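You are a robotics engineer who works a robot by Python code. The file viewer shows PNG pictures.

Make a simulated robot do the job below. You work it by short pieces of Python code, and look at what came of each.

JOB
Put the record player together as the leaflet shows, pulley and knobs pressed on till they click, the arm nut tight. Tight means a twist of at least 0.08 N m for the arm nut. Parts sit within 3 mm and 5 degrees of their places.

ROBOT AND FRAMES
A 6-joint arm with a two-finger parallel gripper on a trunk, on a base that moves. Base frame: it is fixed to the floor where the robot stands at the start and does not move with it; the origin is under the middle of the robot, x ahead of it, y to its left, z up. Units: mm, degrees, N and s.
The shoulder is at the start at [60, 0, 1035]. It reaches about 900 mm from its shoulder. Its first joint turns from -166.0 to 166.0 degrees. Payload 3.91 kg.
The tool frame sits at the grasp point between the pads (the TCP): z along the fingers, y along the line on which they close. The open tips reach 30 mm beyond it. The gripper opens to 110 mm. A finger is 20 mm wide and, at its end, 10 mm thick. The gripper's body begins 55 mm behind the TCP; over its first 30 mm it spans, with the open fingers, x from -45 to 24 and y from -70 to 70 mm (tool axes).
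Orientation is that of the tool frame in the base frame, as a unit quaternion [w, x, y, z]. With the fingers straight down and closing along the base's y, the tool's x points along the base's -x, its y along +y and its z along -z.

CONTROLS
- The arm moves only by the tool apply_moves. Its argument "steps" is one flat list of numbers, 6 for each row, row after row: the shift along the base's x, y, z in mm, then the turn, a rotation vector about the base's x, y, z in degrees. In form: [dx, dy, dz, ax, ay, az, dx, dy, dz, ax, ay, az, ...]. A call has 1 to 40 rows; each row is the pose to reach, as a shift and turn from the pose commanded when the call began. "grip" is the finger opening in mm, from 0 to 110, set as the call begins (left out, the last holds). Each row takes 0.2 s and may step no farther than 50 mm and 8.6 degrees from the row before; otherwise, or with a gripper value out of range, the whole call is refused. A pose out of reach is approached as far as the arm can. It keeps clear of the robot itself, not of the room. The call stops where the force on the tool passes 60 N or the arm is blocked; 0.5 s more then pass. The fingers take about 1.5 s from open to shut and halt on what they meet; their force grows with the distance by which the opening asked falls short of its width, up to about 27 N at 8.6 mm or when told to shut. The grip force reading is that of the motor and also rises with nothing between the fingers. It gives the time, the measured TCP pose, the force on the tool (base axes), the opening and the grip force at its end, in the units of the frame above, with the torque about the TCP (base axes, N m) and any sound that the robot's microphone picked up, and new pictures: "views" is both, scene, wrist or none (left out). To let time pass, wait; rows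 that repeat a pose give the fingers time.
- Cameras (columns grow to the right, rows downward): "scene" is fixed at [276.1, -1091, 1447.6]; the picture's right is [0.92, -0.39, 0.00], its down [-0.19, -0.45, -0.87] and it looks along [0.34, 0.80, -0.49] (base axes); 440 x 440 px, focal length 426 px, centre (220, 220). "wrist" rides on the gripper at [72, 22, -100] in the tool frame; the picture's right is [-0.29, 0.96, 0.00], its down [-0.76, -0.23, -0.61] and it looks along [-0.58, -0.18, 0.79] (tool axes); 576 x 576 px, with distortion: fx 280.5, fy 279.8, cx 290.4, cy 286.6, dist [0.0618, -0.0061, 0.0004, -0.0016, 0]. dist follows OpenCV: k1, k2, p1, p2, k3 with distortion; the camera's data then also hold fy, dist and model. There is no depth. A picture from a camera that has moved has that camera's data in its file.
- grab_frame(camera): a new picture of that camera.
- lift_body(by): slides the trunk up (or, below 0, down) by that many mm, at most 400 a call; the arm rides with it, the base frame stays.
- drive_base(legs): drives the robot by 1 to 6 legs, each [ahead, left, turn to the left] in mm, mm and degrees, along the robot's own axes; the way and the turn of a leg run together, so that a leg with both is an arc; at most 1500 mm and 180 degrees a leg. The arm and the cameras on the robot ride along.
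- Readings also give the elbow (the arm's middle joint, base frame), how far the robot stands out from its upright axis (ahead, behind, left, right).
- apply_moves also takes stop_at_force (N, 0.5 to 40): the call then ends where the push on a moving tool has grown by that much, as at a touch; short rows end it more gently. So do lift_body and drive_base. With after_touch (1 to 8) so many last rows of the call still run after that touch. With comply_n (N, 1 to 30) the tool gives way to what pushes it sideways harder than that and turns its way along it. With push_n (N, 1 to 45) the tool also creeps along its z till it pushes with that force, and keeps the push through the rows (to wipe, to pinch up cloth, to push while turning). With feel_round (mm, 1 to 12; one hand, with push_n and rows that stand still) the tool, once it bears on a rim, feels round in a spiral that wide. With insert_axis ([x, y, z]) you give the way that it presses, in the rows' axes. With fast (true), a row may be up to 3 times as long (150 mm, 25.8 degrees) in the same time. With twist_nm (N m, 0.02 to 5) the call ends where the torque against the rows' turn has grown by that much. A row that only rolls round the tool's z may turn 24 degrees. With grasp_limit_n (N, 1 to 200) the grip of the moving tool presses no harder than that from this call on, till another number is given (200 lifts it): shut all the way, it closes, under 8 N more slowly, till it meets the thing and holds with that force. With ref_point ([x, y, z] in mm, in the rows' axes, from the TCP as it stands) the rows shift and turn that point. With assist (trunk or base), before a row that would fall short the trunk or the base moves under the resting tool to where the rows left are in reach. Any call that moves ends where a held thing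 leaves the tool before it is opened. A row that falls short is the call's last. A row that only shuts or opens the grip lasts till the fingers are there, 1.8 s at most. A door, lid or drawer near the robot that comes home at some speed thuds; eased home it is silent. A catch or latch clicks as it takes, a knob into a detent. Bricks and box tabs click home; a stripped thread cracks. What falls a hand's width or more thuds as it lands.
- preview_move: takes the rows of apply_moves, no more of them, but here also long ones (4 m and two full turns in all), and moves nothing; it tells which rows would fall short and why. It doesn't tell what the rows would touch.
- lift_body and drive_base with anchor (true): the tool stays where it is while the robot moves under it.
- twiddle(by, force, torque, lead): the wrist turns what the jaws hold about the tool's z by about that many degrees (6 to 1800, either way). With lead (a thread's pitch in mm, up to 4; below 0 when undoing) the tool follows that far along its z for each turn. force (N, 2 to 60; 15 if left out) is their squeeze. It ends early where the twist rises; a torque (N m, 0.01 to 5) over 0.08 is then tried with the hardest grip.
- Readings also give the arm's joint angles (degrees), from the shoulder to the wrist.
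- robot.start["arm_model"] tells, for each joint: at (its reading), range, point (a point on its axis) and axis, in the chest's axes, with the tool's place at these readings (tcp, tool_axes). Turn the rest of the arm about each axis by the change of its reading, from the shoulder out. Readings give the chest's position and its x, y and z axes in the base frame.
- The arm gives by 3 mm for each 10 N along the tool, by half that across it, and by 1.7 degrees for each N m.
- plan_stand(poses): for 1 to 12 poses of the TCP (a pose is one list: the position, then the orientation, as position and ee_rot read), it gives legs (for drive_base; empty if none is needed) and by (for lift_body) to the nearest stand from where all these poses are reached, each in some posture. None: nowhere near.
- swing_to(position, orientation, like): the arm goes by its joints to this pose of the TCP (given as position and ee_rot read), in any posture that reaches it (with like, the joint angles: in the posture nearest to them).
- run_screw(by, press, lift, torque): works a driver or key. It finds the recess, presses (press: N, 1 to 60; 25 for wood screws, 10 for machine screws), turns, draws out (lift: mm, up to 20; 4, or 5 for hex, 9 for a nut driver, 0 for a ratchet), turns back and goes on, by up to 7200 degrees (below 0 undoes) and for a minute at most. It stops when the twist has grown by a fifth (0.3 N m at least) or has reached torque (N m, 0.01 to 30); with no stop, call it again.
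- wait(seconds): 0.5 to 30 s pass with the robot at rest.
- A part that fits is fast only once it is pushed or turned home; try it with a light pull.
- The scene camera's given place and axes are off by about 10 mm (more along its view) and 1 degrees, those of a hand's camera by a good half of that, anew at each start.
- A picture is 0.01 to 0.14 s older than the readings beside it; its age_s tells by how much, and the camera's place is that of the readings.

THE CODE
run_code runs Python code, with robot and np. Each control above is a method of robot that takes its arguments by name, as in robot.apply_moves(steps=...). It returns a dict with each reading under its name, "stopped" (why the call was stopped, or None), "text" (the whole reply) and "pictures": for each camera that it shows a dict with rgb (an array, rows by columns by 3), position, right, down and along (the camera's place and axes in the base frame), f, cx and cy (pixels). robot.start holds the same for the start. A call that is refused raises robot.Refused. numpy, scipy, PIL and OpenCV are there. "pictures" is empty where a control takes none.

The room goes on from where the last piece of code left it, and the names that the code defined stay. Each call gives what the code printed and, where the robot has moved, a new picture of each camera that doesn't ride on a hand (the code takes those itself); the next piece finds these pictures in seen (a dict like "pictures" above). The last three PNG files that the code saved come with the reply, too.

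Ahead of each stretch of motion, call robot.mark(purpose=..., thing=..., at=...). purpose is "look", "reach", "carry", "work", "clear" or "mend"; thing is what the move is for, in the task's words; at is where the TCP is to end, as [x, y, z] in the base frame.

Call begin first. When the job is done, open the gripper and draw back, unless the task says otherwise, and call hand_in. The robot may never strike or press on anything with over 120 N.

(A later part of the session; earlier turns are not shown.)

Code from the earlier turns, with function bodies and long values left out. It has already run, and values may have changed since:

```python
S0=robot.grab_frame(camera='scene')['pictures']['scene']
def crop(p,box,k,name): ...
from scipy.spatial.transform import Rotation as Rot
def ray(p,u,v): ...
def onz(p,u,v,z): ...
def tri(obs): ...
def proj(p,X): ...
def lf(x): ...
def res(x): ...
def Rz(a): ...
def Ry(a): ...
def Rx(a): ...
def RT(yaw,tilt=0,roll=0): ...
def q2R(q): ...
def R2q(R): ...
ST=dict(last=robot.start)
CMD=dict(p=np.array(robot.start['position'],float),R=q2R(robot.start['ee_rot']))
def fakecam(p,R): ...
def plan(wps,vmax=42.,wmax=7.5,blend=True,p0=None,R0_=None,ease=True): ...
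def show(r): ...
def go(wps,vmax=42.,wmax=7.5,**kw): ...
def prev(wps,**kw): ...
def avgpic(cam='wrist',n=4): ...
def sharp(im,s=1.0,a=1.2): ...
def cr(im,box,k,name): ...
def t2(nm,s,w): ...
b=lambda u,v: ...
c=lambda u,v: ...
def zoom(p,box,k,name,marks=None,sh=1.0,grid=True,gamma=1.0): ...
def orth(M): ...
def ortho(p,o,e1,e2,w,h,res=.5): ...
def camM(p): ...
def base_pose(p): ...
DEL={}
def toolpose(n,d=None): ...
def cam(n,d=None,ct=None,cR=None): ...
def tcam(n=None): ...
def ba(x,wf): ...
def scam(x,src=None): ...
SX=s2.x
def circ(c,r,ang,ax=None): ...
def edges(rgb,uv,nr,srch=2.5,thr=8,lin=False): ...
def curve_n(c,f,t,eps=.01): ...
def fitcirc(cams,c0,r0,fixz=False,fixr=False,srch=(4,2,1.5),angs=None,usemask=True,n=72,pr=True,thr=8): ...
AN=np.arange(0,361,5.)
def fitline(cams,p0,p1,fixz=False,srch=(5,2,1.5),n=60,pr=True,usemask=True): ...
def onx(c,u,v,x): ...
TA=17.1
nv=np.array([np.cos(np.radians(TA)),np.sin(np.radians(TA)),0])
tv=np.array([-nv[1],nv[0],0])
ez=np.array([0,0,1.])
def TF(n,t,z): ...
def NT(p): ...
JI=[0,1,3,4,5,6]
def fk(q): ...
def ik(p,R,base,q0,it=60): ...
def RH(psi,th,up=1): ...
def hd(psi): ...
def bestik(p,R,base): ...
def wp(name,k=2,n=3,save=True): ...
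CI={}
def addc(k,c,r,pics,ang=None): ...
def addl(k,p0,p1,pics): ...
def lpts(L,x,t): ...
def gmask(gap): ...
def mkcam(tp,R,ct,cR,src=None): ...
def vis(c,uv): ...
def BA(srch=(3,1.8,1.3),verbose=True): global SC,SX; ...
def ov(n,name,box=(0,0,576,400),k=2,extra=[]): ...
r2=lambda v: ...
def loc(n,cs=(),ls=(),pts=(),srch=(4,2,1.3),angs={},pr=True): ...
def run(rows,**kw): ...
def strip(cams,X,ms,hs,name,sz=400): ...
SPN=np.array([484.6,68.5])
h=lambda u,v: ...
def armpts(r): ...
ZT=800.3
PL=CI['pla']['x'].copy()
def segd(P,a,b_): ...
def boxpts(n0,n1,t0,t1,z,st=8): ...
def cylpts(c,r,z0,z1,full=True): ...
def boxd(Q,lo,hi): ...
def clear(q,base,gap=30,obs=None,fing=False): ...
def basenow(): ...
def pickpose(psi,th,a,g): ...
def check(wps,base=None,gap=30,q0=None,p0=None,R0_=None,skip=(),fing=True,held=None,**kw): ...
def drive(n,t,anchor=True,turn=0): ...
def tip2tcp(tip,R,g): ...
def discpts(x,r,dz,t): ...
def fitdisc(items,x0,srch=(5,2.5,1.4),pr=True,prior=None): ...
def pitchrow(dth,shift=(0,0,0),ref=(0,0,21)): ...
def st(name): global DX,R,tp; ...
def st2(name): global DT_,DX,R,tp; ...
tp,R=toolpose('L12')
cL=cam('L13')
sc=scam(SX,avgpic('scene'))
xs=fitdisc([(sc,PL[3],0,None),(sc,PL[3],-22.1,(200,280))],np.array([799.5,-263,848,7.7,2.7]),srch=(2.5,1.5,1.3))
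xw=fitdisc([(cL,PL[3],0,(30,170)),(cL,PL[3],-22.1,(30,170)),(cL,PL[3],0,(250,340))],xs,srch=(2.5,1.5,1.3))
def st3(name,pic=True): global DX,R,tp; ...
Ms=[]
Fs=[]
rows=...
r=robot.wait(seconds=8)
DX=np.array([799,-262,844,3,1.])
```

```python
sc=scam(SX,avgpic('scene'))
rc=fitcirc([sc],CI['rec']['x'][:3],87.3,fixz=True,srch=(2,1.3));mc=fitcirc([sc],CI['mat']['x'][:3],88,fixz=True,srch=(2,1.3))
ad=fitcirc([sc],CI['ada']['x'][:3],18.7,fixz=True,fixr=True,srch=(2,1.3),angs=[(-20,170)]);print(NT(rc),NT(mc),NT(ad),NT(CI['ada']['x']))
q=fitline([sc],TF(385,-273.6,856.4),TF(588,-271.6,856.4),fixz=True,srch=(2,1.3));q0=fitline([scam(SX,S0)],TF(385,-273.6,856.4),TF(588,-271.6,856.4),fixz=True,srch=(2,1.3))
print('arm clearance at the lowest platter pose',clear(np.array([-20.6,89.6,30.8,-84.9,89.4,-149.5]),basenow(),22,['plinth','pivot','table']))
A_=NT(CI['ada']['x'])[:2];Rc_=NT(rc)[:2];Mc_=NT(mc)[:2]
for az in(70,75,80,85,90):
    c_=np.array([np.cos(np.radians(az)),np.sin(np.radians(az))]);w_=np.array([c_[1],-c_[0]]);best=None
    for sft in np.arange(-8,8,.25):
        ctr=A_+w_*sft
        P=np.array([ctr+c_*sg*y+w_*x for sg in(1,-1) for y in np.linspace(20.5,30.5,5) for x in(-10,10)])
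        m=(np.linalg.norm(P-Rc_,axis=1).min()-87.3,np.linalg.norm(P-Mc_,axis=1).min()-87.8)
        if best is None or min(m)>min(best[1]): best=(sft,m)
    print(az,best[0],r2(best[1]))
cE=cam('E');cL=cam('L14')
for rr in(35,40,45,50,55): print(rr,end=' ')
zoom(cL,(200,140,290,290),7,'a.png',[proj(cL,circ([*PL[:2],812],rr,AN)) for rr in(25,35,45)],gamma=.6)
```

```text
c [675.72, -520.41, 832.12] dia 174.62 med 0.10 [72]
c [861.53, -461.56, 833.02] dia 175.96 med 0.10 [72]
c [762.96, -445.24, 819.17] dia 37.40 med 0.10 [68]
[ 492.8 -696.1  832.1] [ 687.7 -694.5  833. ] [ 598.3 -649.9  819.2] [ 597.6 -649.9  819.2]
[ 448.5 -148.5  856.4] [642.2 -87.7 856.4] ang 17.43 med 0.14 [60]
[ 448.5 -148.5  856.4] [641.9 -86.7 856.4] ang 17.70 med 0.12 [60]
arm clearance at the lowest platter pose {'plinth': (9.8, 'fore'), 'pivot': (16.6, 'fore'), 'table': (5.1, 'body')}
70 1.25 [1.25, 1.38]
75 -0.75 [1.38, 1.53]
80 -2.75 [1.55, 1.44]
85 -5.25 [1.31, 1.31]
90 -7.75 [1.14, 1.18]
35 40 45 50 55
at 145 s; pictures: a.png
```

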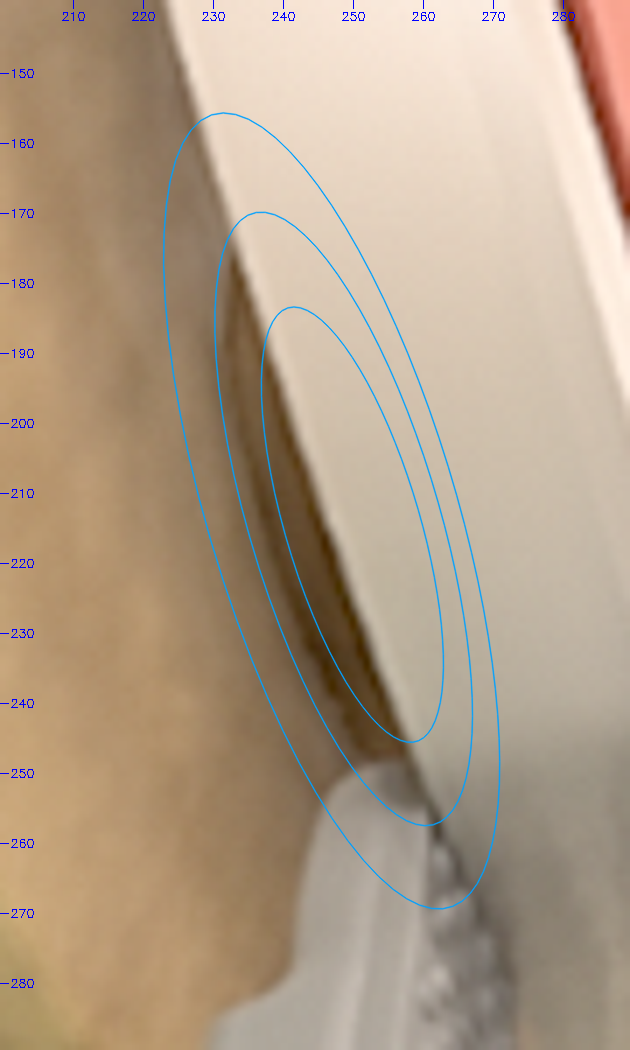

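```python
CI['rec']['x'][:2]=rc[:2];CI['mat']['x'][:2]=mc[:2];CI['ada']['x'][:2]+=[.3,.1]
AZ=83;w_=nv*np.sin(np.radians(AZ))-tv*np.cos(np.radians(AZ));RA=RT(TA+AZ-90)
gA=np.r_[CI['ada']['x'][:2],0]-w_*4.25
robot.mark(purpose='mend',thing='adapter as a support for the platter',at=[float(gA[0]),float(gA[1]),841.5])
r=run([pitchrow(-1.5,-ez*2.2),pitchrow(-3,-ez*4.6),pitchrow(-3.2,-ez*5.6+tv*3),pitchrow(-3.2,-ez*5.8+tv*9),pitchrow(-3.2,-ez*5.6+tv*18),pitchrow(-3.2,-ez*2+tv*30)],stop_at_force=8)
p=CMD['p']
W2=[(TF(675,-345,880),RH(-88,30)@Rz(8)),(TF(655,-400,930),RH(-88,55)@Rz(45)),(TF(625,-510,935),RH(-88,80)@Rz(100)),(TF(600,-610,905),RH(-88,90)@Rz(160)),(gA+ez*885,RA),(gA+ez*869,RA)]
check(W2,None,42);prev(W2);
```

```text
t 147.4 p [754.8, -128.4, 845.3] F [0.1, -0.1, 0.4] M [0.01, 0.03, -0.01] gap 29.5 gf 0.0 J [-22.8, 86.3, 0.0, 32.6, -74.9, 86.7, -150.9] | stop: None
   > joints allow a turn about the tool's z of: [320.0, -20.0]
   cmd-meas [ 1.3 -1.2  1.7] [0.1 0.  0.2]
30 rows, ik err 51.2, max dq 7 end q [ 22.  89.   2.   0.  95. -31.] {'plinth': (37.8, 'body', 0), 'table': (3.4, 'fing', 29), 'board': (-3.9, 'fing', 29), 'ada': (-2.1, 'fing', 29), 'rec': (-9.9, 'fing', 28), 'mat': (19.0, 'fing', 27), 'pla': (18.1, 'fing', 0)}
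would fall short: row 28, 29, 30 (row 28: joint 3 at its end (1 is at the shoulder); short by 11.0 mm and 351.0 degrees; no clear posture reaches the last pose from here; it does with the base 100.0 mm ahead and 0.0 to the left; it does with the tool turned by [5.0, -30.0, 0.0] degrees about the base axes; with assist the robot looks for a place from which the rows are in reach)
at 147 s; pictures: scene
```

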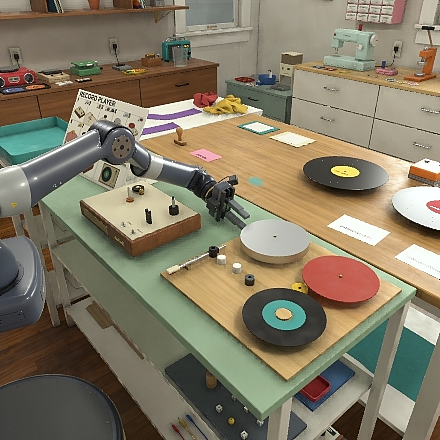

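```python
HT=np.array([0,11.05,111.5])   # platter top centre in the tool, flat pinch
def pose_from_disc(cb,psi,th):
    """cb: centre of the platter's underside"""
    R=RH(psi,th);return np.array(cb)-R@(HT-[0,22.1,0]),R
for bt in(-270,-290,-310,-330):
    B_=np.r_[TF(-18,bt,0)[:2],0.7,1035];print('BASE',bt)
    T_={'ada':(gA+ez*869,RA,[15,70,30,0,80,-30]),'pick':(*pickpose(-86,15,9,32),[-25,87,30,-70,88,-150]),
        'lay70':(*pose_from_disc(np.r_[SPN,945]+hd(-20)*50,-20,70),[-30,50,60,-20,60,-120]),'lay28':(*pose_from_disc(np.r_[SPN,901],-20,28),[-70,50,90,-80,60,-120]),'lay0':(*pose_from_disc(np.r_[SPN,868],-20,0),[-80,60,100,-90,80,-120])}
    for k,(p,R,q0) in T_.items():
        q,e=ik(p,R,B_,q0);print('  ',k,q.round(),round(e,1),{k:v for k,v in clear(q,B_).items() if v[0]<40})
```

```text
BASE -270
   ada [ 17.  73.  29.   0.  78. -26.] 0.0 {}
   pick [ -26.   86.   35.  -74.   87. -149.] 0.0 {'plinth': (24.4, 'fore'), 'pivot': (16.6, 'fore'), 'table': (4.0, 'body')}
   lay70 [ -46.   28.   78.  -17.   61. -172.] 145.6 {}
   lay28 [ -75.   35.  109.  -81.   61. -131.] 0.0 {}
   lay0 [ -82.   65.  104.  -95.   89. -100.] 0.0 {'plinth': (34.6, 'body'), 'table': (24.8, 'body')}
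BASE -290
   ada [ 15.  70.  34.   0.  76. -25.] 0.0 {}
   pick [ -28.   86.   33.  -73.   89. -149.] 0.0 {'plinth': (23.9, 'fore'), 'pivot': (13.6, 'fore'), 'table': (4.0, 'body')}
   lay70 [ -48.   30.   76.  -18.   63. -172.] 138.7 {}
   lay28 [ -77.   37.  106.  -79.   62. -132.] 0.0 {}
   lay0 [ -83.   66.  101.  -93.   89. -103.] 0.0 {'plinth': (34.6, 'body'), 'table': (24.8, 'body')}
BASE -310
   ada [ 14.  68.  38.   0.  74. -23.] 0.0 {}
   pick [ -30.   87.   31.  -72.   91. -150.] 0.0 {'plinth': (23.3, 'fore'), 'pivot': (10.4, 'fore'), 'table': (4.0, 'body')}
   lay70 [ -50.   31.   74.  -18.   64. -172.] 132.4 {}
   lay28 [ -78.   38.  103.  -77.   64. -134.] 0.0 {}
   lay0 [ -84.   66.   97.  -92.   89. -106.] 0.0 {'plinth': (34.6, 'body'), 'table': (24.8, 'body')}
BASE -330
   ada [ 12.  66.  42.   0.  72. -22.] 0.0 {}
   pick [ -31.   88.   29.  -72.   93. -151.] 0.0 {'plinth': (22.5, 'fore'), 'pivot': (6.8, 'fore'), 'table': (4.0, 'body')}
   lay70 [ -52.   33.   71.  -18.   65. -172.] 126.5 {}
   lay28 [ -79.   40.   99.  -76.   65. -136.] 0.0 {}
   lay0 [ -85.   67.   94.  -91.   90. -109.] 0.0 {'plinth': (34.6, 'body'), 'table': (24.8, 'body')}
at 147 s; pictures: none, as the robot has not moved
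```

```python
B_=np.r_[TF(-18,-270,0)[:2],0.7,1035]
def hinge(contact,psi,th):
    """platter underside centre when its far bottom edge is at contact"""
    return np.array(contact)-RH(psi,th)[:,2]*92
for psi in(-80,-86):
    q=np.array([-26,86,35,-74,87,-149.]);ct=np.r_[PL[:2],819.2]+hd(psi)*92
    for th in(15,30,45,60,70,80):
        p,R=pose_from_disc(hinge(ct,psi,th),psi,th);q,e=ik(p,R,B_,q);print('pick',psi,th,NT(p),q.round(),round(e,1))
for psi in(-35,-50,-65,-80):
    q=np.array([-80,60,100,-90,80,-120.]);ct=np.r_[SPN,857.5]+hd(psi)*81
    for th in(0,15,28,45,60,70,80):
        p,R=pose_from_disc(hinge(ct,psi,th) if th>=28 else np.r_[SPN,866+th*1.2],psi,th);q,e=ik(p,R,B_,q);print('lay',psi,th,NT(p),q.round(),round(e,1),{k:v for k,v in clear(q,B_).items() if v[0]<40})
```

```text
pick -80 15 [ 668.7 -384.5  882.5] [ -26.   76.   49.  -78.   81. -146.] 0.0
pick -80 30 [ 672.7 -407.2  930.5] [ -22.   66.   51.  -64.   73. -158.] 0.0
pick -80 45 [ 678.7 -441.3  970.9] [ -15.   60.   47.  -47.   70. -172.] 12.1
pick -80 60 [ 686.3 -484.5 1001. ] [  -8.   61.   34.  -29.   76. -172.] 76.6
pick -80 70 [ 692.  -517.  1014.2] [  -2.   67.   18.  -18.   87. -172.] 113.4
pick -80 80 [ 698.1 -551.2 1021.5] [   2.   80.    2.  -14.  106. -172.] 166.6
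pick -86 15 [ 679.3 -383.2  882.5] [ -26.   81.   38.  -74.   87. -151.] 0.0
pick -86 30 [ 680.9 -406.2  930.5] [ -22.   70.   42.  -62.   80. -160.] 0.0
pick -86 45 [ 683.3 -440.7  970.9] [ -16.   64.   39.  -46.   77. -172.] 6.4
pick -86 60 [ 686.3 -484.5 1001. ] [  -8.   64.   29.  -30.   81. -172.] 61.1
pick -86 70 [ 688.6 -517.4 1014.2] [  -2.   68.   15.  -19.   90. -172.] 94.6
pick -86 80 [ 691.1 -552.1 1021.5] [   2.   80.    2.  -14.  106. -172.] 146.2
lay -35 0 [392.  -13.1 877. ] [ -81.   68.   88.  -81.   94. -113.] 0.0 {'plinth': (15.2, 'body'), 'table': (22.8, 'body')}
lay -35 15 [397.4 -16.9 923.5] [ -79.   53.   94.  -75.   82. -123.] 0.0 {'plinth': (34.8, 'body')}
lay -35 28 [406.7 -23.4 962.8] [ -76.   42.   95.  -67.   73. -135.] 0.0 {}
lay -35 45 [ 438.2  -45.4 1009.2] [ -66.   31.   92.  -52.   64. -159.] 0.0 {}
lay -35 60 [ 474.2  -70.6 1039.3] [ -55.   28.   84.  -33.   63. -172.] 38.3 {}
lay -35 70 [ 501.2  -89.5 1052.5] [ -47.   30.   76.  -20.   67. -172.] 90.2 {}
lay -35 80 [ 529.6 -109.5 1059.8] [ -40.   34.   67.   -9.   74. -172.] 131.6 {}
lay -50 0 [411.6   8.4 877. ] [ -78.   73.   71.  -72.  103. -124.] 0.0 {'plinth': (15.5, 'body'), 'table': (22.8, 'body')}
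lay -50 15 [415.9   3.3 923.5] [ -77.   60.   77.  -65.   92. -130.] 0.0 {'plinth': (35.1, 'body')}
lay -50 28 [423.2  -5.4 962.8] [ -74.   49.   80.  -58.   85. -138.] 0.0 {}
lay -50 45 [ 447.9  -34.8 1009.2] [ -65.   38.   81.  -46.   76. -153.] 0.0 {}
lay -50 60 [ 476.1  -68.5 1039.3] [ -55.   32.   78.  -32.   72. -171.] 0.0 {}
lay -50 70 [ 497.3  -93.7 1052.5] [ -47.   31.   74.  -21.   73. -172.] 39.4 {}
lay -50 80 [ 519.7 -120.3 1059.8] [ -39.   33.   68.  -10.   76. -172.] 79.8 {}
lay -65 0 [436.2  24.  877. ] [ -74.   81.   51.  -67.  114. -133.] 0.0 {'plinth': (38.4, 'body'), 'table': (22.8, 'body')}
lay -65 15 [439.   18.  923.5] [ -73.   68.   59.  -58.  105. -135.] 0.0 {}
lay -65 28 [443.8   7.7 962.8] [ -71.   57.   63.  -51.   98. -139.] 0.0 {}
lay -65 45 [ 460.   -27.1 1009.2] [ -64.   45.   69.  -41.   88. -148.] 0.0 {}
lay -65 60 [ 478.6  -66.9 1039.3] [ -55.   37.   71.  -29.   81. -160.] 0.0 {}
lay -65 70 [ 492.5  -96.8 1052.5] [ -47.   33.   71.  -20.   79. -170.] 0.0 {}
lay -65 80 [ 507.2 -128.3 1059.8] [ -39.   32.   70.  -10.   78. -172.] 28.1 {}
lay -80 0 [464.   32.8 877. ] [ -70.   92.   24.  -67.  115. -146.] 66.7 {'table': (4.4, 'body'), 'leaflet': (-1.4, 'cam')}
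lay -80 15 [465.1  26.2 923.5] [ -69.   77.   37.  -55.  115. -140.] 19.8 {'leaflet': (35.7, 'body')}
lay -80 28 [467.1  15.1 962.8] [ -67.   66.   45.  -46.  111. -139.] 0.0 {'leaflet': (24.0, 'cam')}
lay -80 45 [ 473.8  -22.8 1009.2] [ -61.   51.   56.  -36.  100. -142.] 0.0 {}
lay -80 60 [ 481.4  -66.  1039.3] [ -54.   41.   64.  -26.   90. -149.] 0.0 {}
lay -80 70 [ 487.1  -98.5 1052.5] [ -47.   35.   68.  -19.   85. -156.] 0.0 {}
lay -80 80 [ 493.1 -132.7 1059.8] [ -39.   31.   71.  -10.   80. -165.] 0.0 {}
at 147 s; pictures: none, as the robot has not moved
```

```python
go([(TF(675,-345,885),RH(-88,30)@Rz(8))])
r=drive(-18,-272)
W2=[(TF(655,-400,930),RH(-88,55)@Rz(45)),(TF(625,-510,935),RH(-88,80)@Rz(100)),(TF(595,-610,905),RH(-88,90)@Rz(160)),(gA+ez*885,RA),(gA+ez*871,RA)]
check(W2,None,42);pv=prev(W2)
if 'every row' in pv['text']:
    go(W2,grip=42)
    wp('M');tp,R=loc('M',['ada','rec','lab','mat','cwh','kB'])
```

```text
t 148.6 p [746.4, -133.0, 884.4] F [-0.5, 0.5, -0.1] M [0.0, 0.02, 0.0] gap 29.5 gf 0.1 J [-20.9, 74.0, 0.0, 42.2, -61.7, 79.1, -147.8] | stop: None
   > joints allow a turn about the tool's z of: [320.0, -20.0]
   cmd-meas [0.2 1.7 0.6] [-0.2 -0.1 -0. ]
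t 150.6 p [745.3, -134.1, 885.9] F [-0.6, 0.0, 0.0] M [-0.02, 0.01, -0.01] gap 29.5 gf 0.1 J [-27.0, 75.6, 0.0, 38.7, -59.3, 84.9, -146.7] | stop: None
[58.7, -263.4, 0.4] [ -21.3 -269.     0.4]
28 rows, ik err 0.0, max dq 7 end q [ 17.  73.  28.   0.  79. -26.] {'board': (32.6, 'fing', 27), 'ada': (21.0, 'fing', 27), 'rec': (8.0, 'fing', 27), 'mat': (7.0, 'fing', 27), 'pla': (27.7, 'fing', 2)}
would fall short: row 28 (row 28: joint 3 at its end (1 is at the shoulder); short by 14.0 mm and 330.0 degrees; another posture of the arm reaches the last pose; with assist the robot looks for a place from which the rows are in reach)
at 151 s; pictures: scene
```

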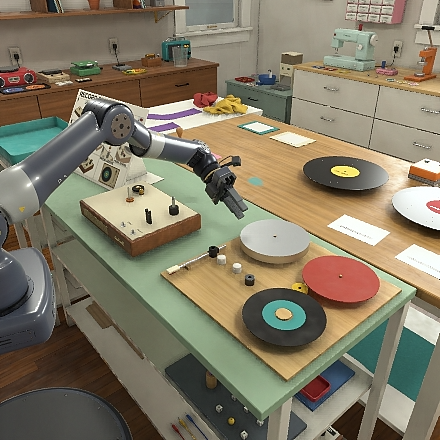

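```python
import inspect
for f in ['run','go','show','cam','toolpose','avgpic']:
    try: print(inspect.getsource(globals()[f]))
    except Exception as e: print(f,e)
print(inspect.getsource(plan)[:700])
np.set_printoptions(precision=2,suppress=True)
print(ST['last'].keys())
print({k:np.round(v['x'],1) for k,v in CI.items()})
```

```text
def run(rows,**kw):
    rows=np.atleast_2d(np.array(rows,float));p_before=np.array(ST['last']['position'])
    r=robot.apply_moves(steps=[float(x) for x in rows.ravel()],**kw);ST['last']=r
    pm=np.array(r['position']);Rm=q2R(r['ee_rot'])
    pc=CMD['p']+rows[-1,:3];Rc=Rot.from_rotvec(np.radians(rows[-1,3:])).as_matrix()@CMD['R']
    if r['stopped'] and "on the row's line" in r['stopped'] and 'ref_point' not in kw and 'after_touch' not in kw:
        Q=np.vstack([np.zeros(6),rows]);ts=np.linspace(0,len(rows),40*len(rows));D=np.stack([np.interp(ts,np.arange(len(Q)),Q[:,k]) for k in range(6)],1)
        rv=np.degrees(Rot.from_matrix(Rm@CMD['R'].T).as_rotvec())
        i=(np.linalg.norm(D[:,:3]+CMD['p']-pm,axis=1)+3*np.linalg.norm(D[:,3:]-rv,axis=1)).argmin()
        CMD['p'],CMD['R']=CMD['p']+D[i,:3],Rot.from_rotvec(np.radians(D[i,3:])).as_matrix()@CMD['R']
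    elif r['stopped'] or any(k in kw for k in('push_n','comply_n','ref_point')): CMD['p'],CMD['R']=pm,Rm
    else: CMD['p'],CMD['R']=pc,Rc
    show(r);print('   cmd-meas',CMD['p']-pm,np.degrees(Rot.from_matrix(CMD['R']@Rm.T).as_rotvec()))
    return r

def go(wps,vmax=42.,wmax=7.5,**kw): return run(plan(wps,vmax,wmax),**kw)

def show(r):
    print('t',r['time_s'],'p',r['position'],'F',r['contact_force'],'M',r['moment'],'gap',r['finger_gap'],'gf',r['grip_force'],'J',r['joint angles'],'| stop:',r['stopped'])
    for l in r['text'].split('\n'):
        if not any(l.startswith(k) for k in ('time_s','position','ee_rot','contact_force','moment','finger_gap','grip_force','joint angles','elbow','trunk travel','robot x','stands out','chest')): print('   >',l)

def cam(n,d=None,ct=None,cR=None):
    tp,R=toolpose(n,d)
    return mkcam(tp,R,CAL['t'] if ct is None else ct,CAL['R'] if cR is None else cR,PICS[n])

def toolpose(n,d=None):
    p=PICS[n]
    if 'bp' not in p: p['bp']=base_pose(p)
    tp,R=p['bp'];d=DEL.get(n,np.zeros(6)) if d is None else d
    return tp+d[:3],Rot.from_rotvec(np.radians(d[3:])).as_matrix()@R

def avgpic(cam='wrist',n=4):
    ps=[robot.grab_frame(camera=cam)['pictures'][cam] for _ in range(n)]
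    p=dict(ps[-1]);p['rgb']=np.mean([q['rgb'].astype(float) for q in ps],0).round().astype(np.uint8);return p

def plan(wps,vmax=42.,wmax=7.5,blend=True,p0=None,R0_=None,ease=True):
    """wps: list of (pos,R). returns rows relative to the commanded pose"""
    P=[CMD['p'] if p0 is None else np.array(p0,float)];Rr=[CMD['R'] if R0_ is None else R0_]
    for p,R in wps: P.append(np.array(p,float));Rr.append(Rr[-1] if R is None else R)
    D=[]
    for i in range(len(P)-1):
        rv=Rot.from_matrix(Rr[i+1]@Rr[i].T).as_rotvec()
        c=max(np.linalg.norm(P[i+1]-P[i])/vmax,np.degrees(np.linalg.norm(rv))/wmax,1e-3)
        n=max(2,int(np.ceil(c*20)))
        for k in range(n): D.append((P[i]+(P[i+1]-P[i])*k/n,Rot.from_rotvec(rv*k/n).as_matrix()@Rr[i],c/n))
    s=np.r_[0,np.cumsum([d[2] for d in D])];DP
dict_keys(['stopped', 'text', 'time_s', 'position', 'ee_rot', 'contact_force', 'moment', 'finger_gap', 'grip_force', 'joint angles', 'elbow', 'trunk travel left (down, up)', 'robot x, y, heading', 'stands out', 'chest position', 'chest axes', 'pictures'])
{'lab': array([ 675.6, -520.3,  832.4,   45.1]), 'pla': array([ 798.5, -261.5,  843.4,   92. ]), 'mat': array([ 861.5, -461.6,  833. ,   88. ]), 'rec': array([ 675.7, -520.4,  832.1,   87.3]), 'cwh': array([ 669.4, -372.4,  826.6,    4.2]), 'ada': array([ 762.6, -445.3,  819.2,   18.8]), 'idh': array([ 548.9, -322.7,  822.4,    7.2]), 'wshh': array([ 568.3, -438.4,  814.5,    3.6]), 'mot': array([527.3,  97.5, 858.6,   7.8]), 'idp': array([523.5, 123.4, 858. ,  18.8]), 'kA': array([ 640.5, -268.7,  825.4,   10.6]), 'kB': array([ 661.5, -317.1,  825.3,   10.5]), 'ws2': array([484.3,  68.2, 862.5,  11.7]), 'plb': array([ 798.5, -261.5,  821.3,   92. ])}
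at 151 s; pictures: none, as the robot has not moved
```

```python
p=avgpic('scene');zoom(p,(200,110,440,330),4,'sc.png',grid=False)
c=wp('w0')
W2=[(TF(655,-400,930),RH(-88,55)@Rz(45)),(TF(625,-510,935),RH(-88,80)@Rz(100)),(TF(595,-610,905),RH(-88,90)@Rz(160)),(gA+ez*885,RA),(gA+ez*871,RA)]
check(W2,gap=42);prev(W2)
print(robot.start['arm_model'])
```

```text
28 rows, ik err 0.0, max dq 7 end q [ 17.  73.  28.   0.  79. -26.] {'board': (32.6, 'fing', 27), 'ada': (21.0, 'fing', 27), 'rec': (8.0, 'fing', 27), 'mat': (7.0, 'fing', 27), 'pla': (27.7, 'fing', 2)}
would fall short: row 28 (row 28: joint 3 at its end (1 is at the shoulder); short by 14.0 mm and 330.0 degrees; another posture of the arm reaches the last pose; with assist the robot looks for a place from which the rows are in reach)
{'at': [70.75, 13.75, 0.0, 91.56, 0.0, 74.7, -70.76], 'range': [[-164.0, 164.0], [-84.0, 118.0], [0.0, 0.0], [2.0, 152.0], [-164.0, 164.0], [-115.0, 115.0], [-172.0, 172.0]], 'point': [[60.0, 0.2, -165.5], [60.1, 0.2, 0.2], [68.6, -24.3, 106.2], [79.0, -53.9, 360.9], [110.6, -144.3, 303.6], [183.2, -352.4, 243.3], [183.2, -352.4, 173.3]], 'axis': [[-0.0001, -0.0002, -1.0], [0.9441, 0.3296, -0.0001], [0.0, 0.0, 0.0], [0.9441, 0.3296, -0.0001], [0.3179, -0.9107, -0.2638], [0.9441, 0.3296, -0.0002], [-0.0001, -0.0002, -1.0]], 'slides': [False, False, False, False, False, False, False], 'tcp': [183.2, -352.4, 38.3], 'tool_axes': [[-1.0, -0.0001, 0.0001], [-0.0001, 1.0, -0.0002], [-0.0001, -0.0002, -1.0]]}
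at 151 s; pictures: scene, sc.png, w0.png
```

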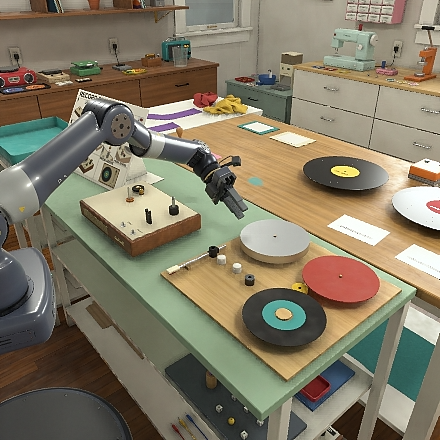

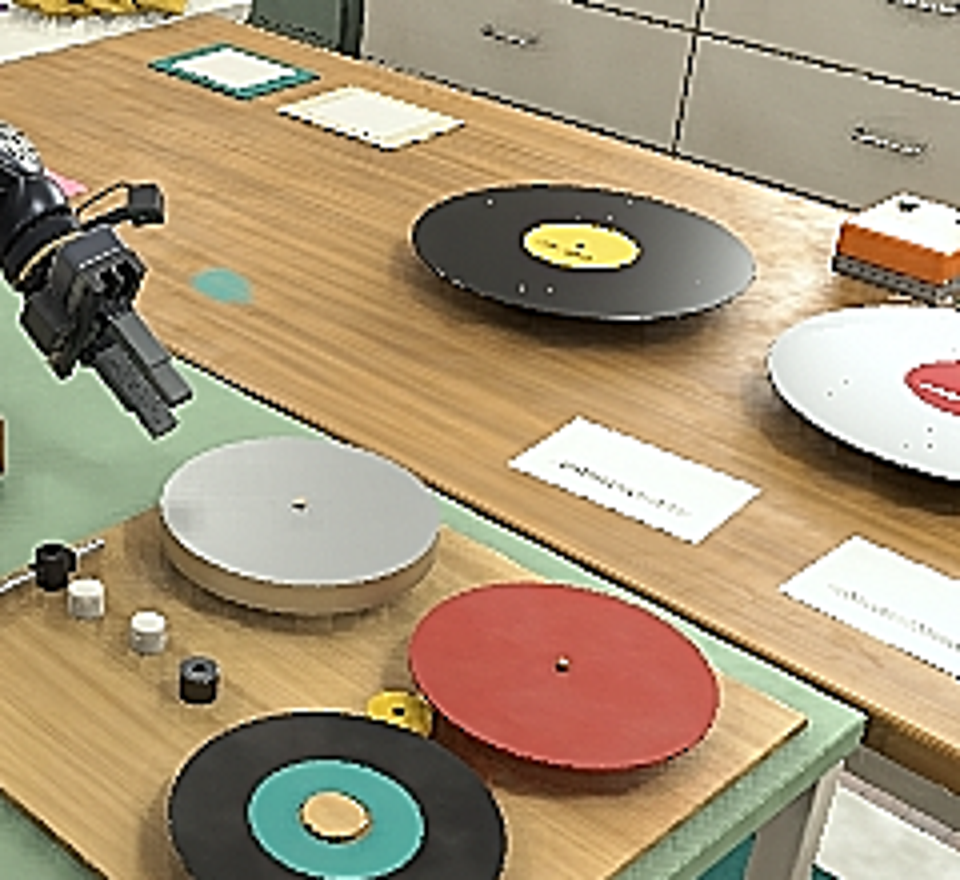

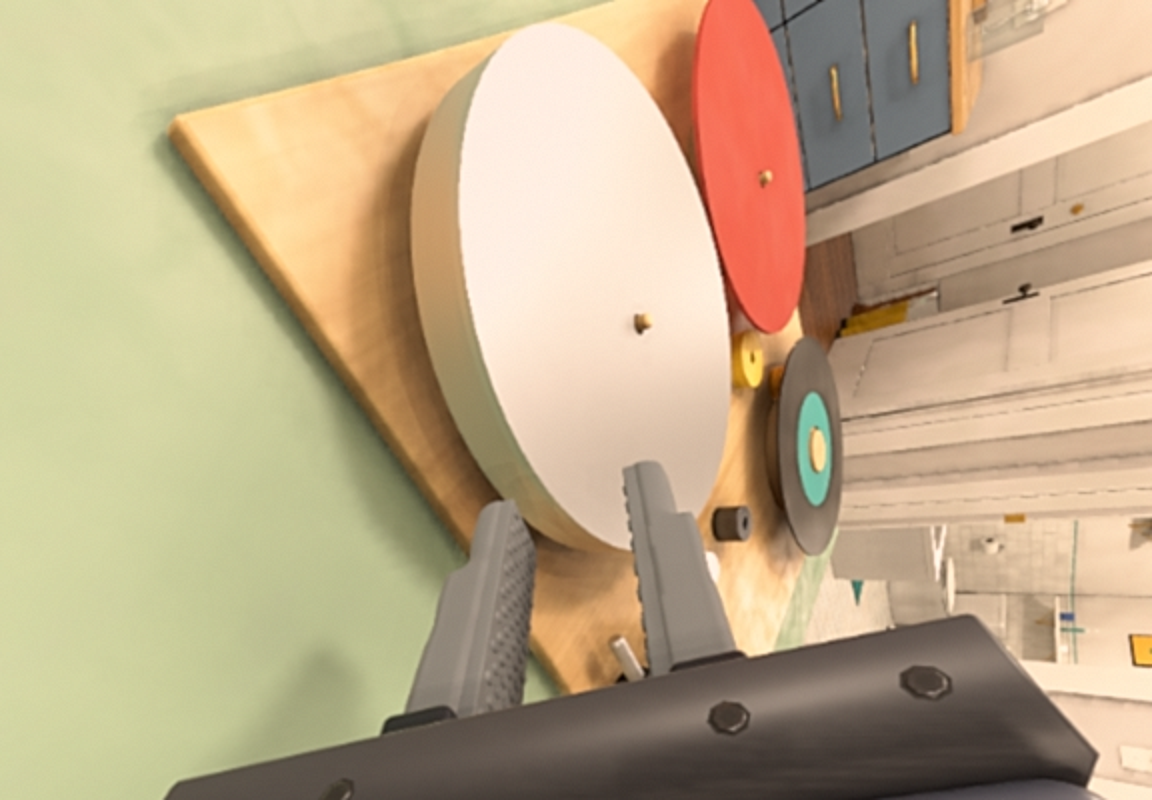

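```python
rows=plan(W2);print(np.linalg.norm(rows[:,3:],axis=1).round(1))
def unwrap(rows):
    rows=rows.copy()
    for i in range(1,len(rows)):
        v=rows[i,3:];a=np.linalg.norm(v)
        if a>90:
            v2=v*(a-360)/a
            if np.linalg.norm(v2-rows[i-1,3:])<np.linalg.norm(v-rows[i-1,3:]): rows[i,3:]=v2
    return rows
r2_=unwrap(rows);print(r2_[-6:])
print(robot.preview_move(steps=[float(x) for x in r2_.ravel()])['text'])
print(robot.preview_move(steps=[float(x) for x in r2_[:-1].ravel()])['text'])
print(robot.preview_move(steps=[float(x) for x in np.vstack([r2_,r2_[-1]+[0,0,-30,0,0,0]]).ravel()])['text'])
print(robot.plan_stand(poses=[list(gA+ez*841)+list(Rot.from_matrix(RA).as_quat()[[3,0,1,2]])])['text'])
```

```text
[  3.7  11.2  18.3  25.7  32.8  40.3  47.1  54.   61.1  67.8  75.   81.9
  89.1  96.  103.1 109.2 115.7 121.9 128.5 134.9 141.6 148.3 154.7 161.2
 167.3 173.7 179.8 179.2]
[[   2.75 -271.8    19.73   43.67  -66.27 -132.8 ]
 [   4.91 -281.86   14.95   40.59  -70.84 -138.95]
 [   7.5  -291.4     9.93   37.24  -75.41 -144.58]
 [  10.1  -300.94    4.91   33.36  -80.28 -150.37]
 [  12.7  -310.49   -0.11   29.3   -84.95 -155.75]
 [  13.11 -311.98  -14.9    28.63  -85.69 -156.58]]
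every row is in reach
every row is in reach
every row is in reach
legs: [[75.0, -150.0, 0.0]]
by: 0.0
at 151 s; pictures: scene
```

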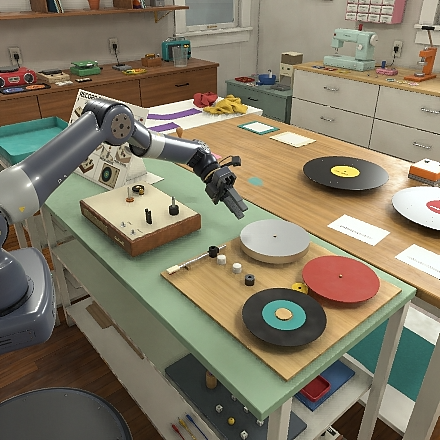

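```python
_plan=plan
def plan(*a,**k): return unwrap(_plan(*a,**k))
robot.mark(purpose='mend',thing='adapter (as a support to free the platter from its stand)',at=[float(x) for x in gA+ez*841.5])
r=go(W2,grip=42)
c=wp('a1')
tp,R=loc('a1',cs=('ada','mat','rec','lab','pla'))
zoom(c,(180,140,400,330),5,'z.png',marks=[proj(cam('a1'),circ(CI[k]['x'][:3],CI[k]['x'][3],np.arange(0,361,5))) for k in ('ada','mat','rec')]);
```

```text
t 157.3 p [759.2, -448.3, 869.1] F [0.6, 0.6, 0.5] M [-0.02, 0.02, 0.01] gap 42.4 gf 0.0 J [16.7, 73.5, 0.0, 27.3, 0.1, 79.1, -26.3] | stop: None
   > joints allow a turn about the tool's z of: [190.0, -140.0]
   cmd-meas [-0.79  2.22  1.9 ] [-0.01  0.11  0.12]
loc a1 [0.26, 0.46, -0.36, 0.0, -0.03, -0.01] tcp [760.08, -447.1, 868.67] n [58, 16, 30, 35, 2] med 0.19 true-cmd [1.68, -1.02, -2.33]
at 157 s; pictures: scene, a1.png, z.png
```

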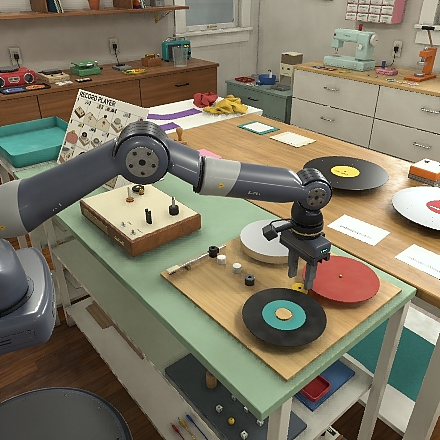

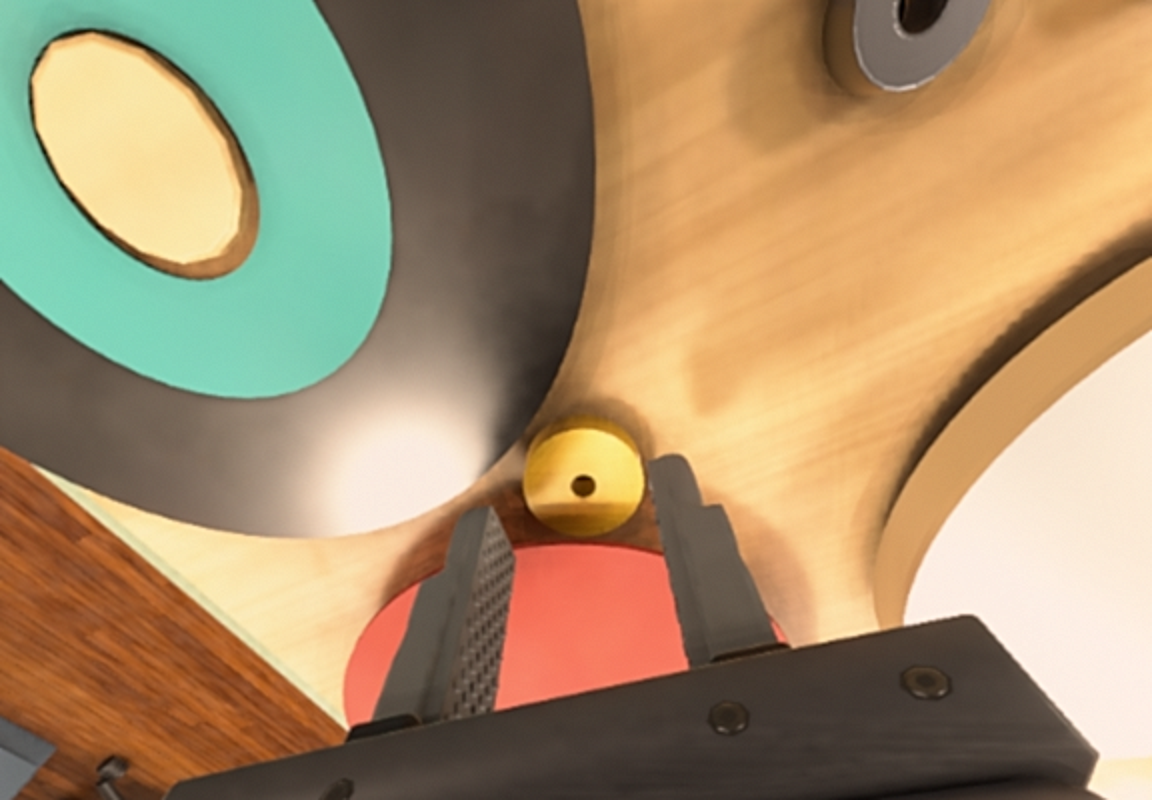

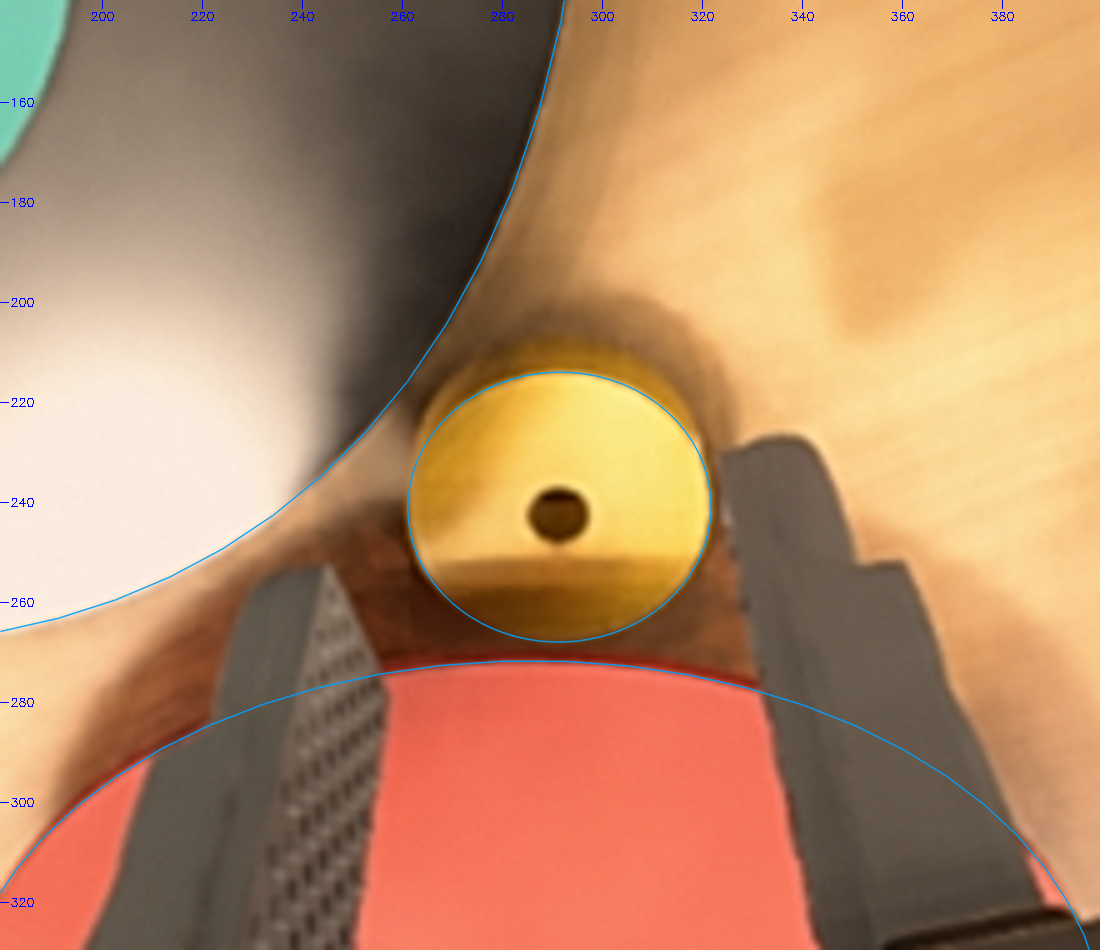

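```python
def footm(p,R,gap):
    out={}
    for s in (-1,1):
        P=np.array([[x,s*y,30] for x in np.linspace(-10,10,11) for y in np.linspace(gap/2,gap/2+10,6)])@R.T+p
        for k in('mat','rec'):
            x=CI[k]['x'];out[(s,k)]=round(float((np.linalg.norm(P[:,:2]-x[:2],axis=1)-x[3]).min()),1)
    return out
print(footm(tp,R,42.4),footm(gA+ez*868,RA,42.4),footm(gA+ez*868,RA,36))
print(R.T@(CI['ada']['x'][:3]-(gA+ez*841.5)))
# finger tips in picture
c=cam('a1')
M=[proj(c,np.array([[x,s*y,30] for x,y in[(-10,21.2),(10,21.2),(10,31.2),(-10,31.2),(-10,21.2)]])@R.T+tp) for s in(-1,1)]
zoom(c,(200,190,380,320),6,'z.png',marks=M);
```

```text
{(-1, 'mat'): -0.6, (-1, 'rec'): 2.5, (1, 'mat'): 14.2, (1, 'rec'): 29.2} {(-1, 'mat'): 0.9, (-1, 'rec'): 1.5, (1, 'mat'): 16.3, (1, 'rec'): 28.9} {(-1, 'mat'): 1.0, (-1, 'rec'): 2.5, (1, 'mat'): 14.6, (1, 'rec'): 26.7}
[-4.19  0.   22.35]
at 157 s; pictures: z.png
```

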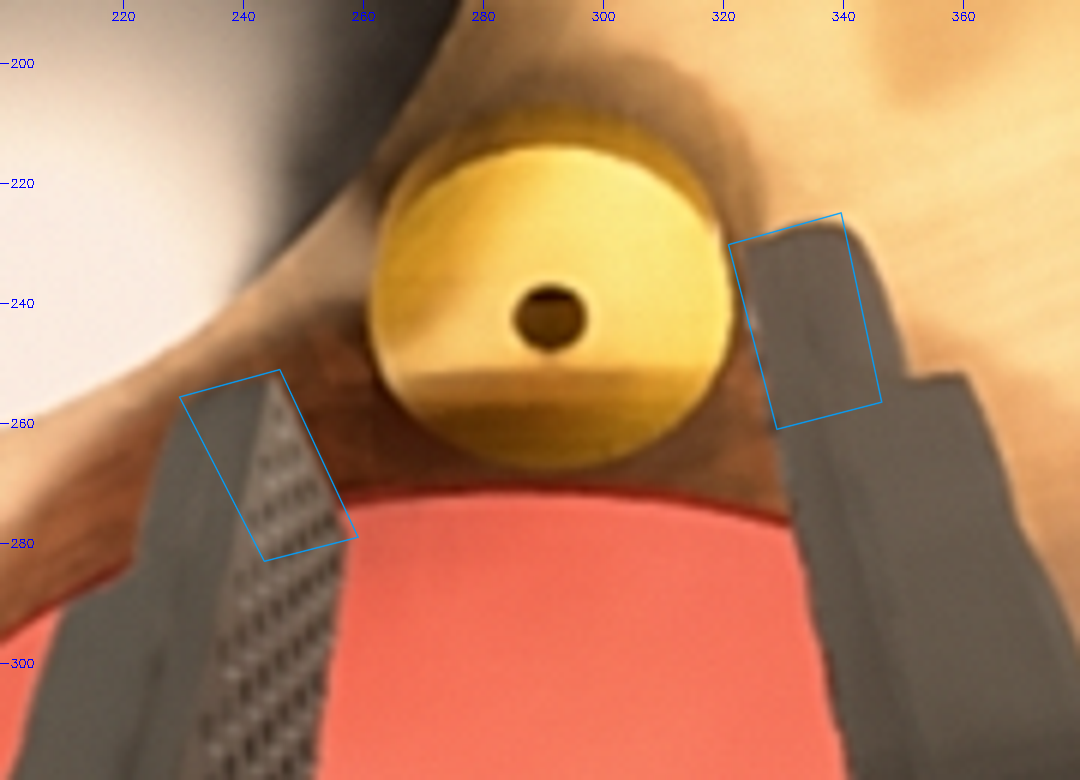

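```python
gA2=gA-0.3*w_
d=gA2+ez*866-tp
r=run([np.r_[d,0,0,0]])
c=wp('a2',save=False);tp,R=loc('a2',cs=('ada','mat','rec','lab'));print(footm(tp,R,42.4),R.T@(CI['ada']['x'][:3]-tp))
```

```text
t 157.8 p [757.2, -446.2, 864.8] F [0.6, 0.3, -0.1] M [0.02, -0.01, -0.01] gap 42.4 gf 0.2 J [16.6, 73.2, 0.0, 28.4, 0.1, 78.3, -26.2] | stop: None
   > joints allow a turn about the tool's z of: [190.0, -140.0]
   cmd-meas [-0.76  1.09  3.53] [-0.01  0.11  0.12]
loc a2 [0.19, 0.16, -0.31, 0.0, -0.02, -0.01] tcp [757.97, -445.87, 865.69] n [60, 15, 30, 35] med 0.14 true-cmd [1.53, -0.75, -2.64]
{(-1, 'mat'): 1.3, (-1, 'rec'): 1.2, (1, 'mat'): 16.7, (1, 'rec'): 28.9} [-4.54 -0.33 46.54]
at 158 s; pictures: scene
```

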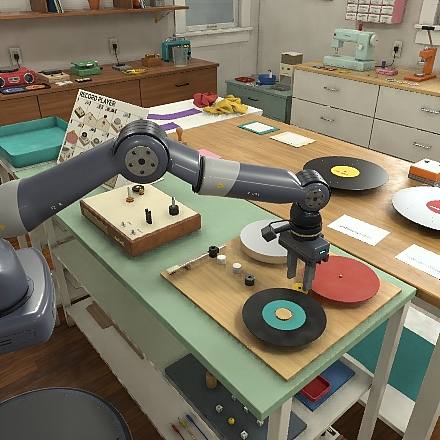

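```python
dz=841.7-tp[2]
r=run([[0,0,dz*k/6,0,0,0] for k in range(1,7)],stop_at_force=2.5)
c=wp('a3');tp,R=loc('a3',cs=('ada','mat','rec','lab'));print(footm(tp,R,42.4),R.T@(CI['ada']['x'][:3]-tp))
```

```text
t 159.4 p [755.8, -445.5, 842.9] F [-0.5, -0.1, -0.1] M [-0.02, 0.02, -0.02] gap 42.4 gf 0.0 J [16.6, 74.4, 0.0, 30.0, 0.1, 75.4, -26.2] | stop: None
   > joints allow a turn about the tool's z of: [190.0, -140.0]
   cmd-meas [0.64 0.39 1.44] [-0.01  0.11  0.12]
loc a3 [0.22, 0.44, -0.23, -0.0, -0.02, 0.04] tcp [755.97, -445.41, 842.37] n [56, 11, 24, 32] med 0.19 true-cmd [-0.47, -0.3, -1.97]
{(-1, 'mat'): 3.1, (-1, 'rec'): -0.3, (1, 'mat'): 18.6, (1, 'rec'): 28.1} [-6.46 -1.08 23.22]
at 159 s; pictures: scene, a3.png
```

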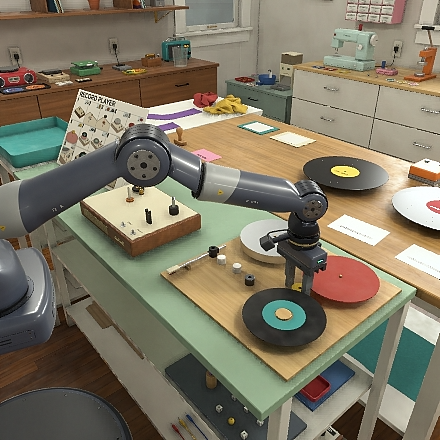

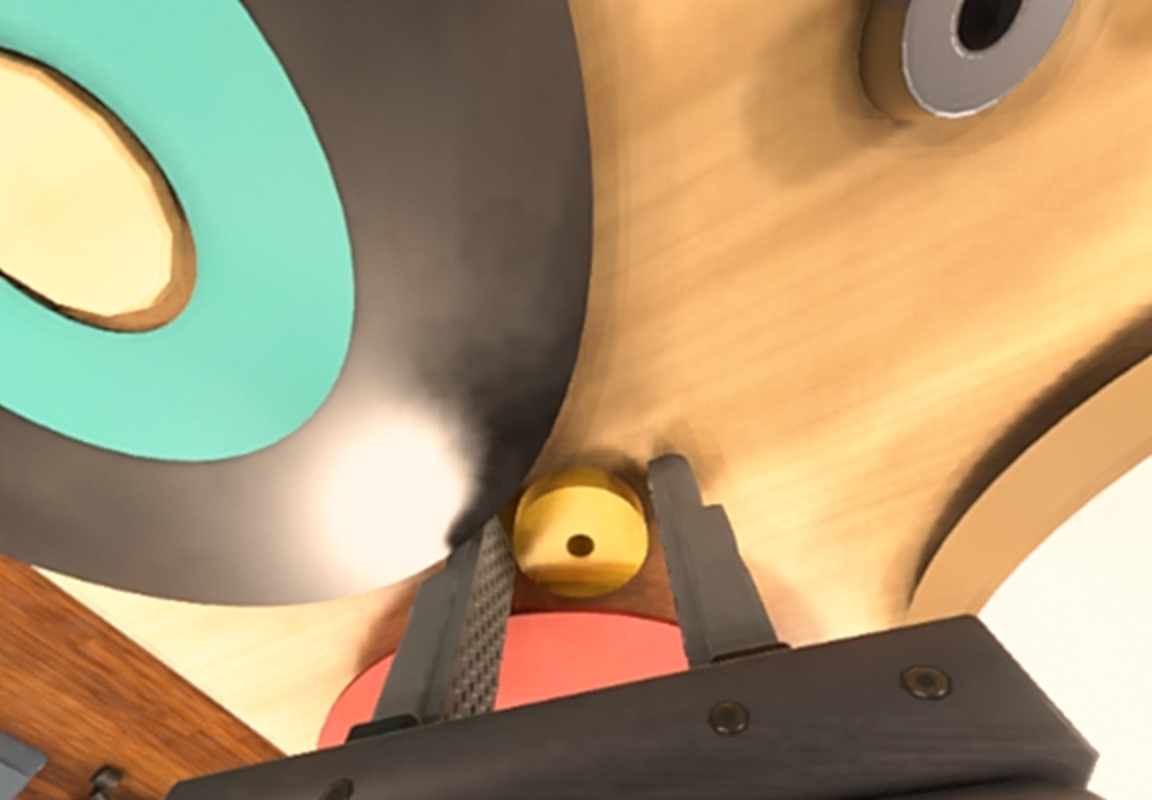

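```python
r=run([np.r_[1.5*w_+0.6*R[:,1]*-1,0,0,0]],grip=36)
r=run([[0,0,0,0,0,0]],grip=0)
c=wp('a4',save=False);tp,R=loc('a4',cs=('mat','rec','lab'))
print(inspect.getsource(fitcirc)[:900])
```

```text
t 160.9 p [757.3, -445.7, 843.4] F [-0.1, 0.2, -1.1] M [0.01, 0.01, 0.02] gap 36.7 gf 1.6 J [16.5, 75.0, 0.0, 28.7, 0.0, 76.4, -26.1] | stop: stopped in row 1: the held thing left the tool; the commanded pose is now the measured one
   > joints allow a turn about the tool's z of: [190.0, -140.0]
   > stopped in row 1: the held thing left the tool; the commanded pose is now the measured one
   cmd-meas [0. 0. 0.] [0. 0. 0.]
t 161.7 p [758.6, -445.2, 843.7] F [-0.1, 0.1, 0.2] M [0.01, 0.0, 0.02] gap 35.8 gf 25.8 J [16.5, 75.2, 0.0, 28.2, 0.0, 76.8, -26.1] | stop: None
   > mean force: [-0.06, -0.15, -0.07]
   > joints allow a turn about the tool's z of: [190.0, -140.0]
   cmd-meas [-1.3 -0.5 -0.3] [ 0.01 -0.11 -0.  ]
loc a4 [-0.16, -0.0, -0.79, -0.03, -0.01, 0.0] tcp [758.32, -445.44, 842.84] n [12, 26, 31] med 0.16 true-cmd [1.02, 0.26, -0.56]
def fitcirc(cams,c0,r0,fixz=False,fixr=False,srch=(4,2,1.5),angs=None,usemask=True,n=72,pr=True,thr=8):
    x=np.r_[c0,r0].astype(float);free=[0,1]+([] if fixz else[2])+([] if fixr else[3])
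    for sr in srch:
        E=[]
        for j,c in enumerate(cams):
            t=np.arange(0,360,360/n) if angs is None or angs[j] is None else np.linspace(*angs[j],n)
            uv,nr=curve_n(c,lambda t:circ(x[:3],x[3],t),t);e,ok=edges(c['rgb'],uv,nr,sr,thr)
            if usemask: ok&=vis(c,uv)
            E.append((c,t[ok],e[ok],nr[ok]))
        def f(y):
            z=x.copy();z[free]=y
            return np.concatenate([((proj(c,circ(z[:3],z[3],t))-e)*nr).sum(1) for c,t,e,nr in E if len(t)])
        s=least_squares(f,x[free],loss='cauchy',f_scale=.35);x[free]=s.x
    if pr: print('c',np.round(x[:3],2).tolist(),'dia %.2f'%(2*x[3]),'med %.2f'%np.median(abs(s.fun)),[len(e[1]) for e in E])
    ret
at 162 s; pictures: scene
```

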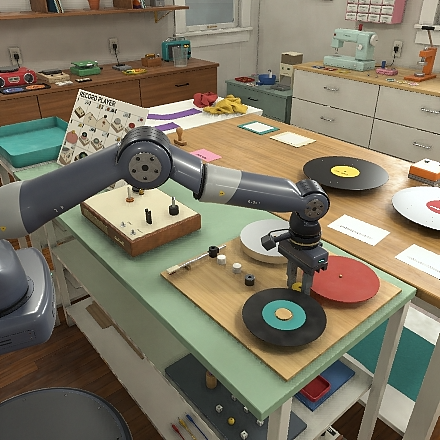

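```python
c=cam('a4')
x=fitcirc([c],CI['ada']['x'][:3],18.75,fixz=True,fixr=True)
x=np.array(x[0] if isinstance(x,tuple) else x)
hA=R.T@(x[:3]-tp);print(hA)
zoom(c,(220,210,360,330),6,'z.png',marks=[proj(c,circ(x[:3],18.75,np.arange(0,361,5)))])
def footm(p,R,gap,ks=('mat','rec','pla')):
    out={}
    P=np.array([[x,s*y,30] for s in(-1,1) for x in np.linspace(-10,10,11) for y in np.linspace(gap/2,gap/2+10,6)])@R.T+p
    for k in ks:
        x=CI[k]['x'];out[k]=round(float((np.linalg.norm(P[:,:2]-x[:2],axis=1)-x[3]).min()),1)
    return out
PC=np.r_[CI['pla']['x'][:2],0]
def apose(az,r_,yaw):
    Rr=RT(TA+yaw);a=PC+hd(az)*r_;p=a-Rr@hA;p[2]=0;return p,Rr
for az,r_,yaw in[(-110,96,70),(-110,98,70),(-107,98,70),(-115,106,62),(-120,114,52),(-124,130,35),(-124,155,15)]:
    p,Rr=apose(az,r_,yaw);q,e=ik(p+ez*843,Rr,basenow(),np.array(ST['last']['joint angles'])[JI]);print(az,r_,yaw,NT(p),footm(p,Rr,36.5),q.round(),round(e,2))
v=NT(x[:3]-PC);print(v,np.degrees(np.arctan2(v[1],v[0])),np.hypot(*v[:2]))
```

```text
c [764.15, -444.2, 819.17] dia 37.50 med 0.17 [35]
[-6.04  0.16 23.65]
-110 96 70 [ 651.6  -580.64    0.  ] {'mat': 7.7, 'rec': 85.8, 'pla': 1.8} [  9.  79.  20.   0.  81. -96.] 0.0
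-110 98 70 [ 650.91 -582.52    0.  ] {'mat': 5.9, 'rec': 84.1, 'pla': 3.8} [  9.  79.  20.   0.  81. -96.] 0.0
-107 98 70 [ 655.78 -584.15    0.  ] {'mat': 3.7, 'rec': 86.7, 'pla': 2.8} [  9.  81.  16.   0.  83. -96.] 0.0
-115 106 62 [ 638.85 -586.18    0.  ] {'mat': 2.9, 'rec': 75.8, 'pla': 10.7} [ 10.  77.  25.   0.  78. -89.] 0.02
-120 114 52 [ 625.75 -588.28    0.  ] {'mat': 5.1, 'rec': 69.8, 'pla': 17.0} [ 11.  74.  30.   0.  75. -79.] 0.0
-124 130 35 [ 608.79 -596.07    0.  ] {'mat': 9.7, 'rec': 55.1, 'pla': 26.9} [ 12.  72.  36.   0.  73. -64.] 0.0
-124 155 15 [ 593.87 -614.92    0.  ] {'mat': 6.5, 'rec': 23.9, 'pla': 42.9} [ 14.  71.  37.   0.  72. -46.] 0.04
[ -86.59 -164.55  819.17] -117.7547110840798 185.94621229748282
at 162 s; pictures: z.png
```

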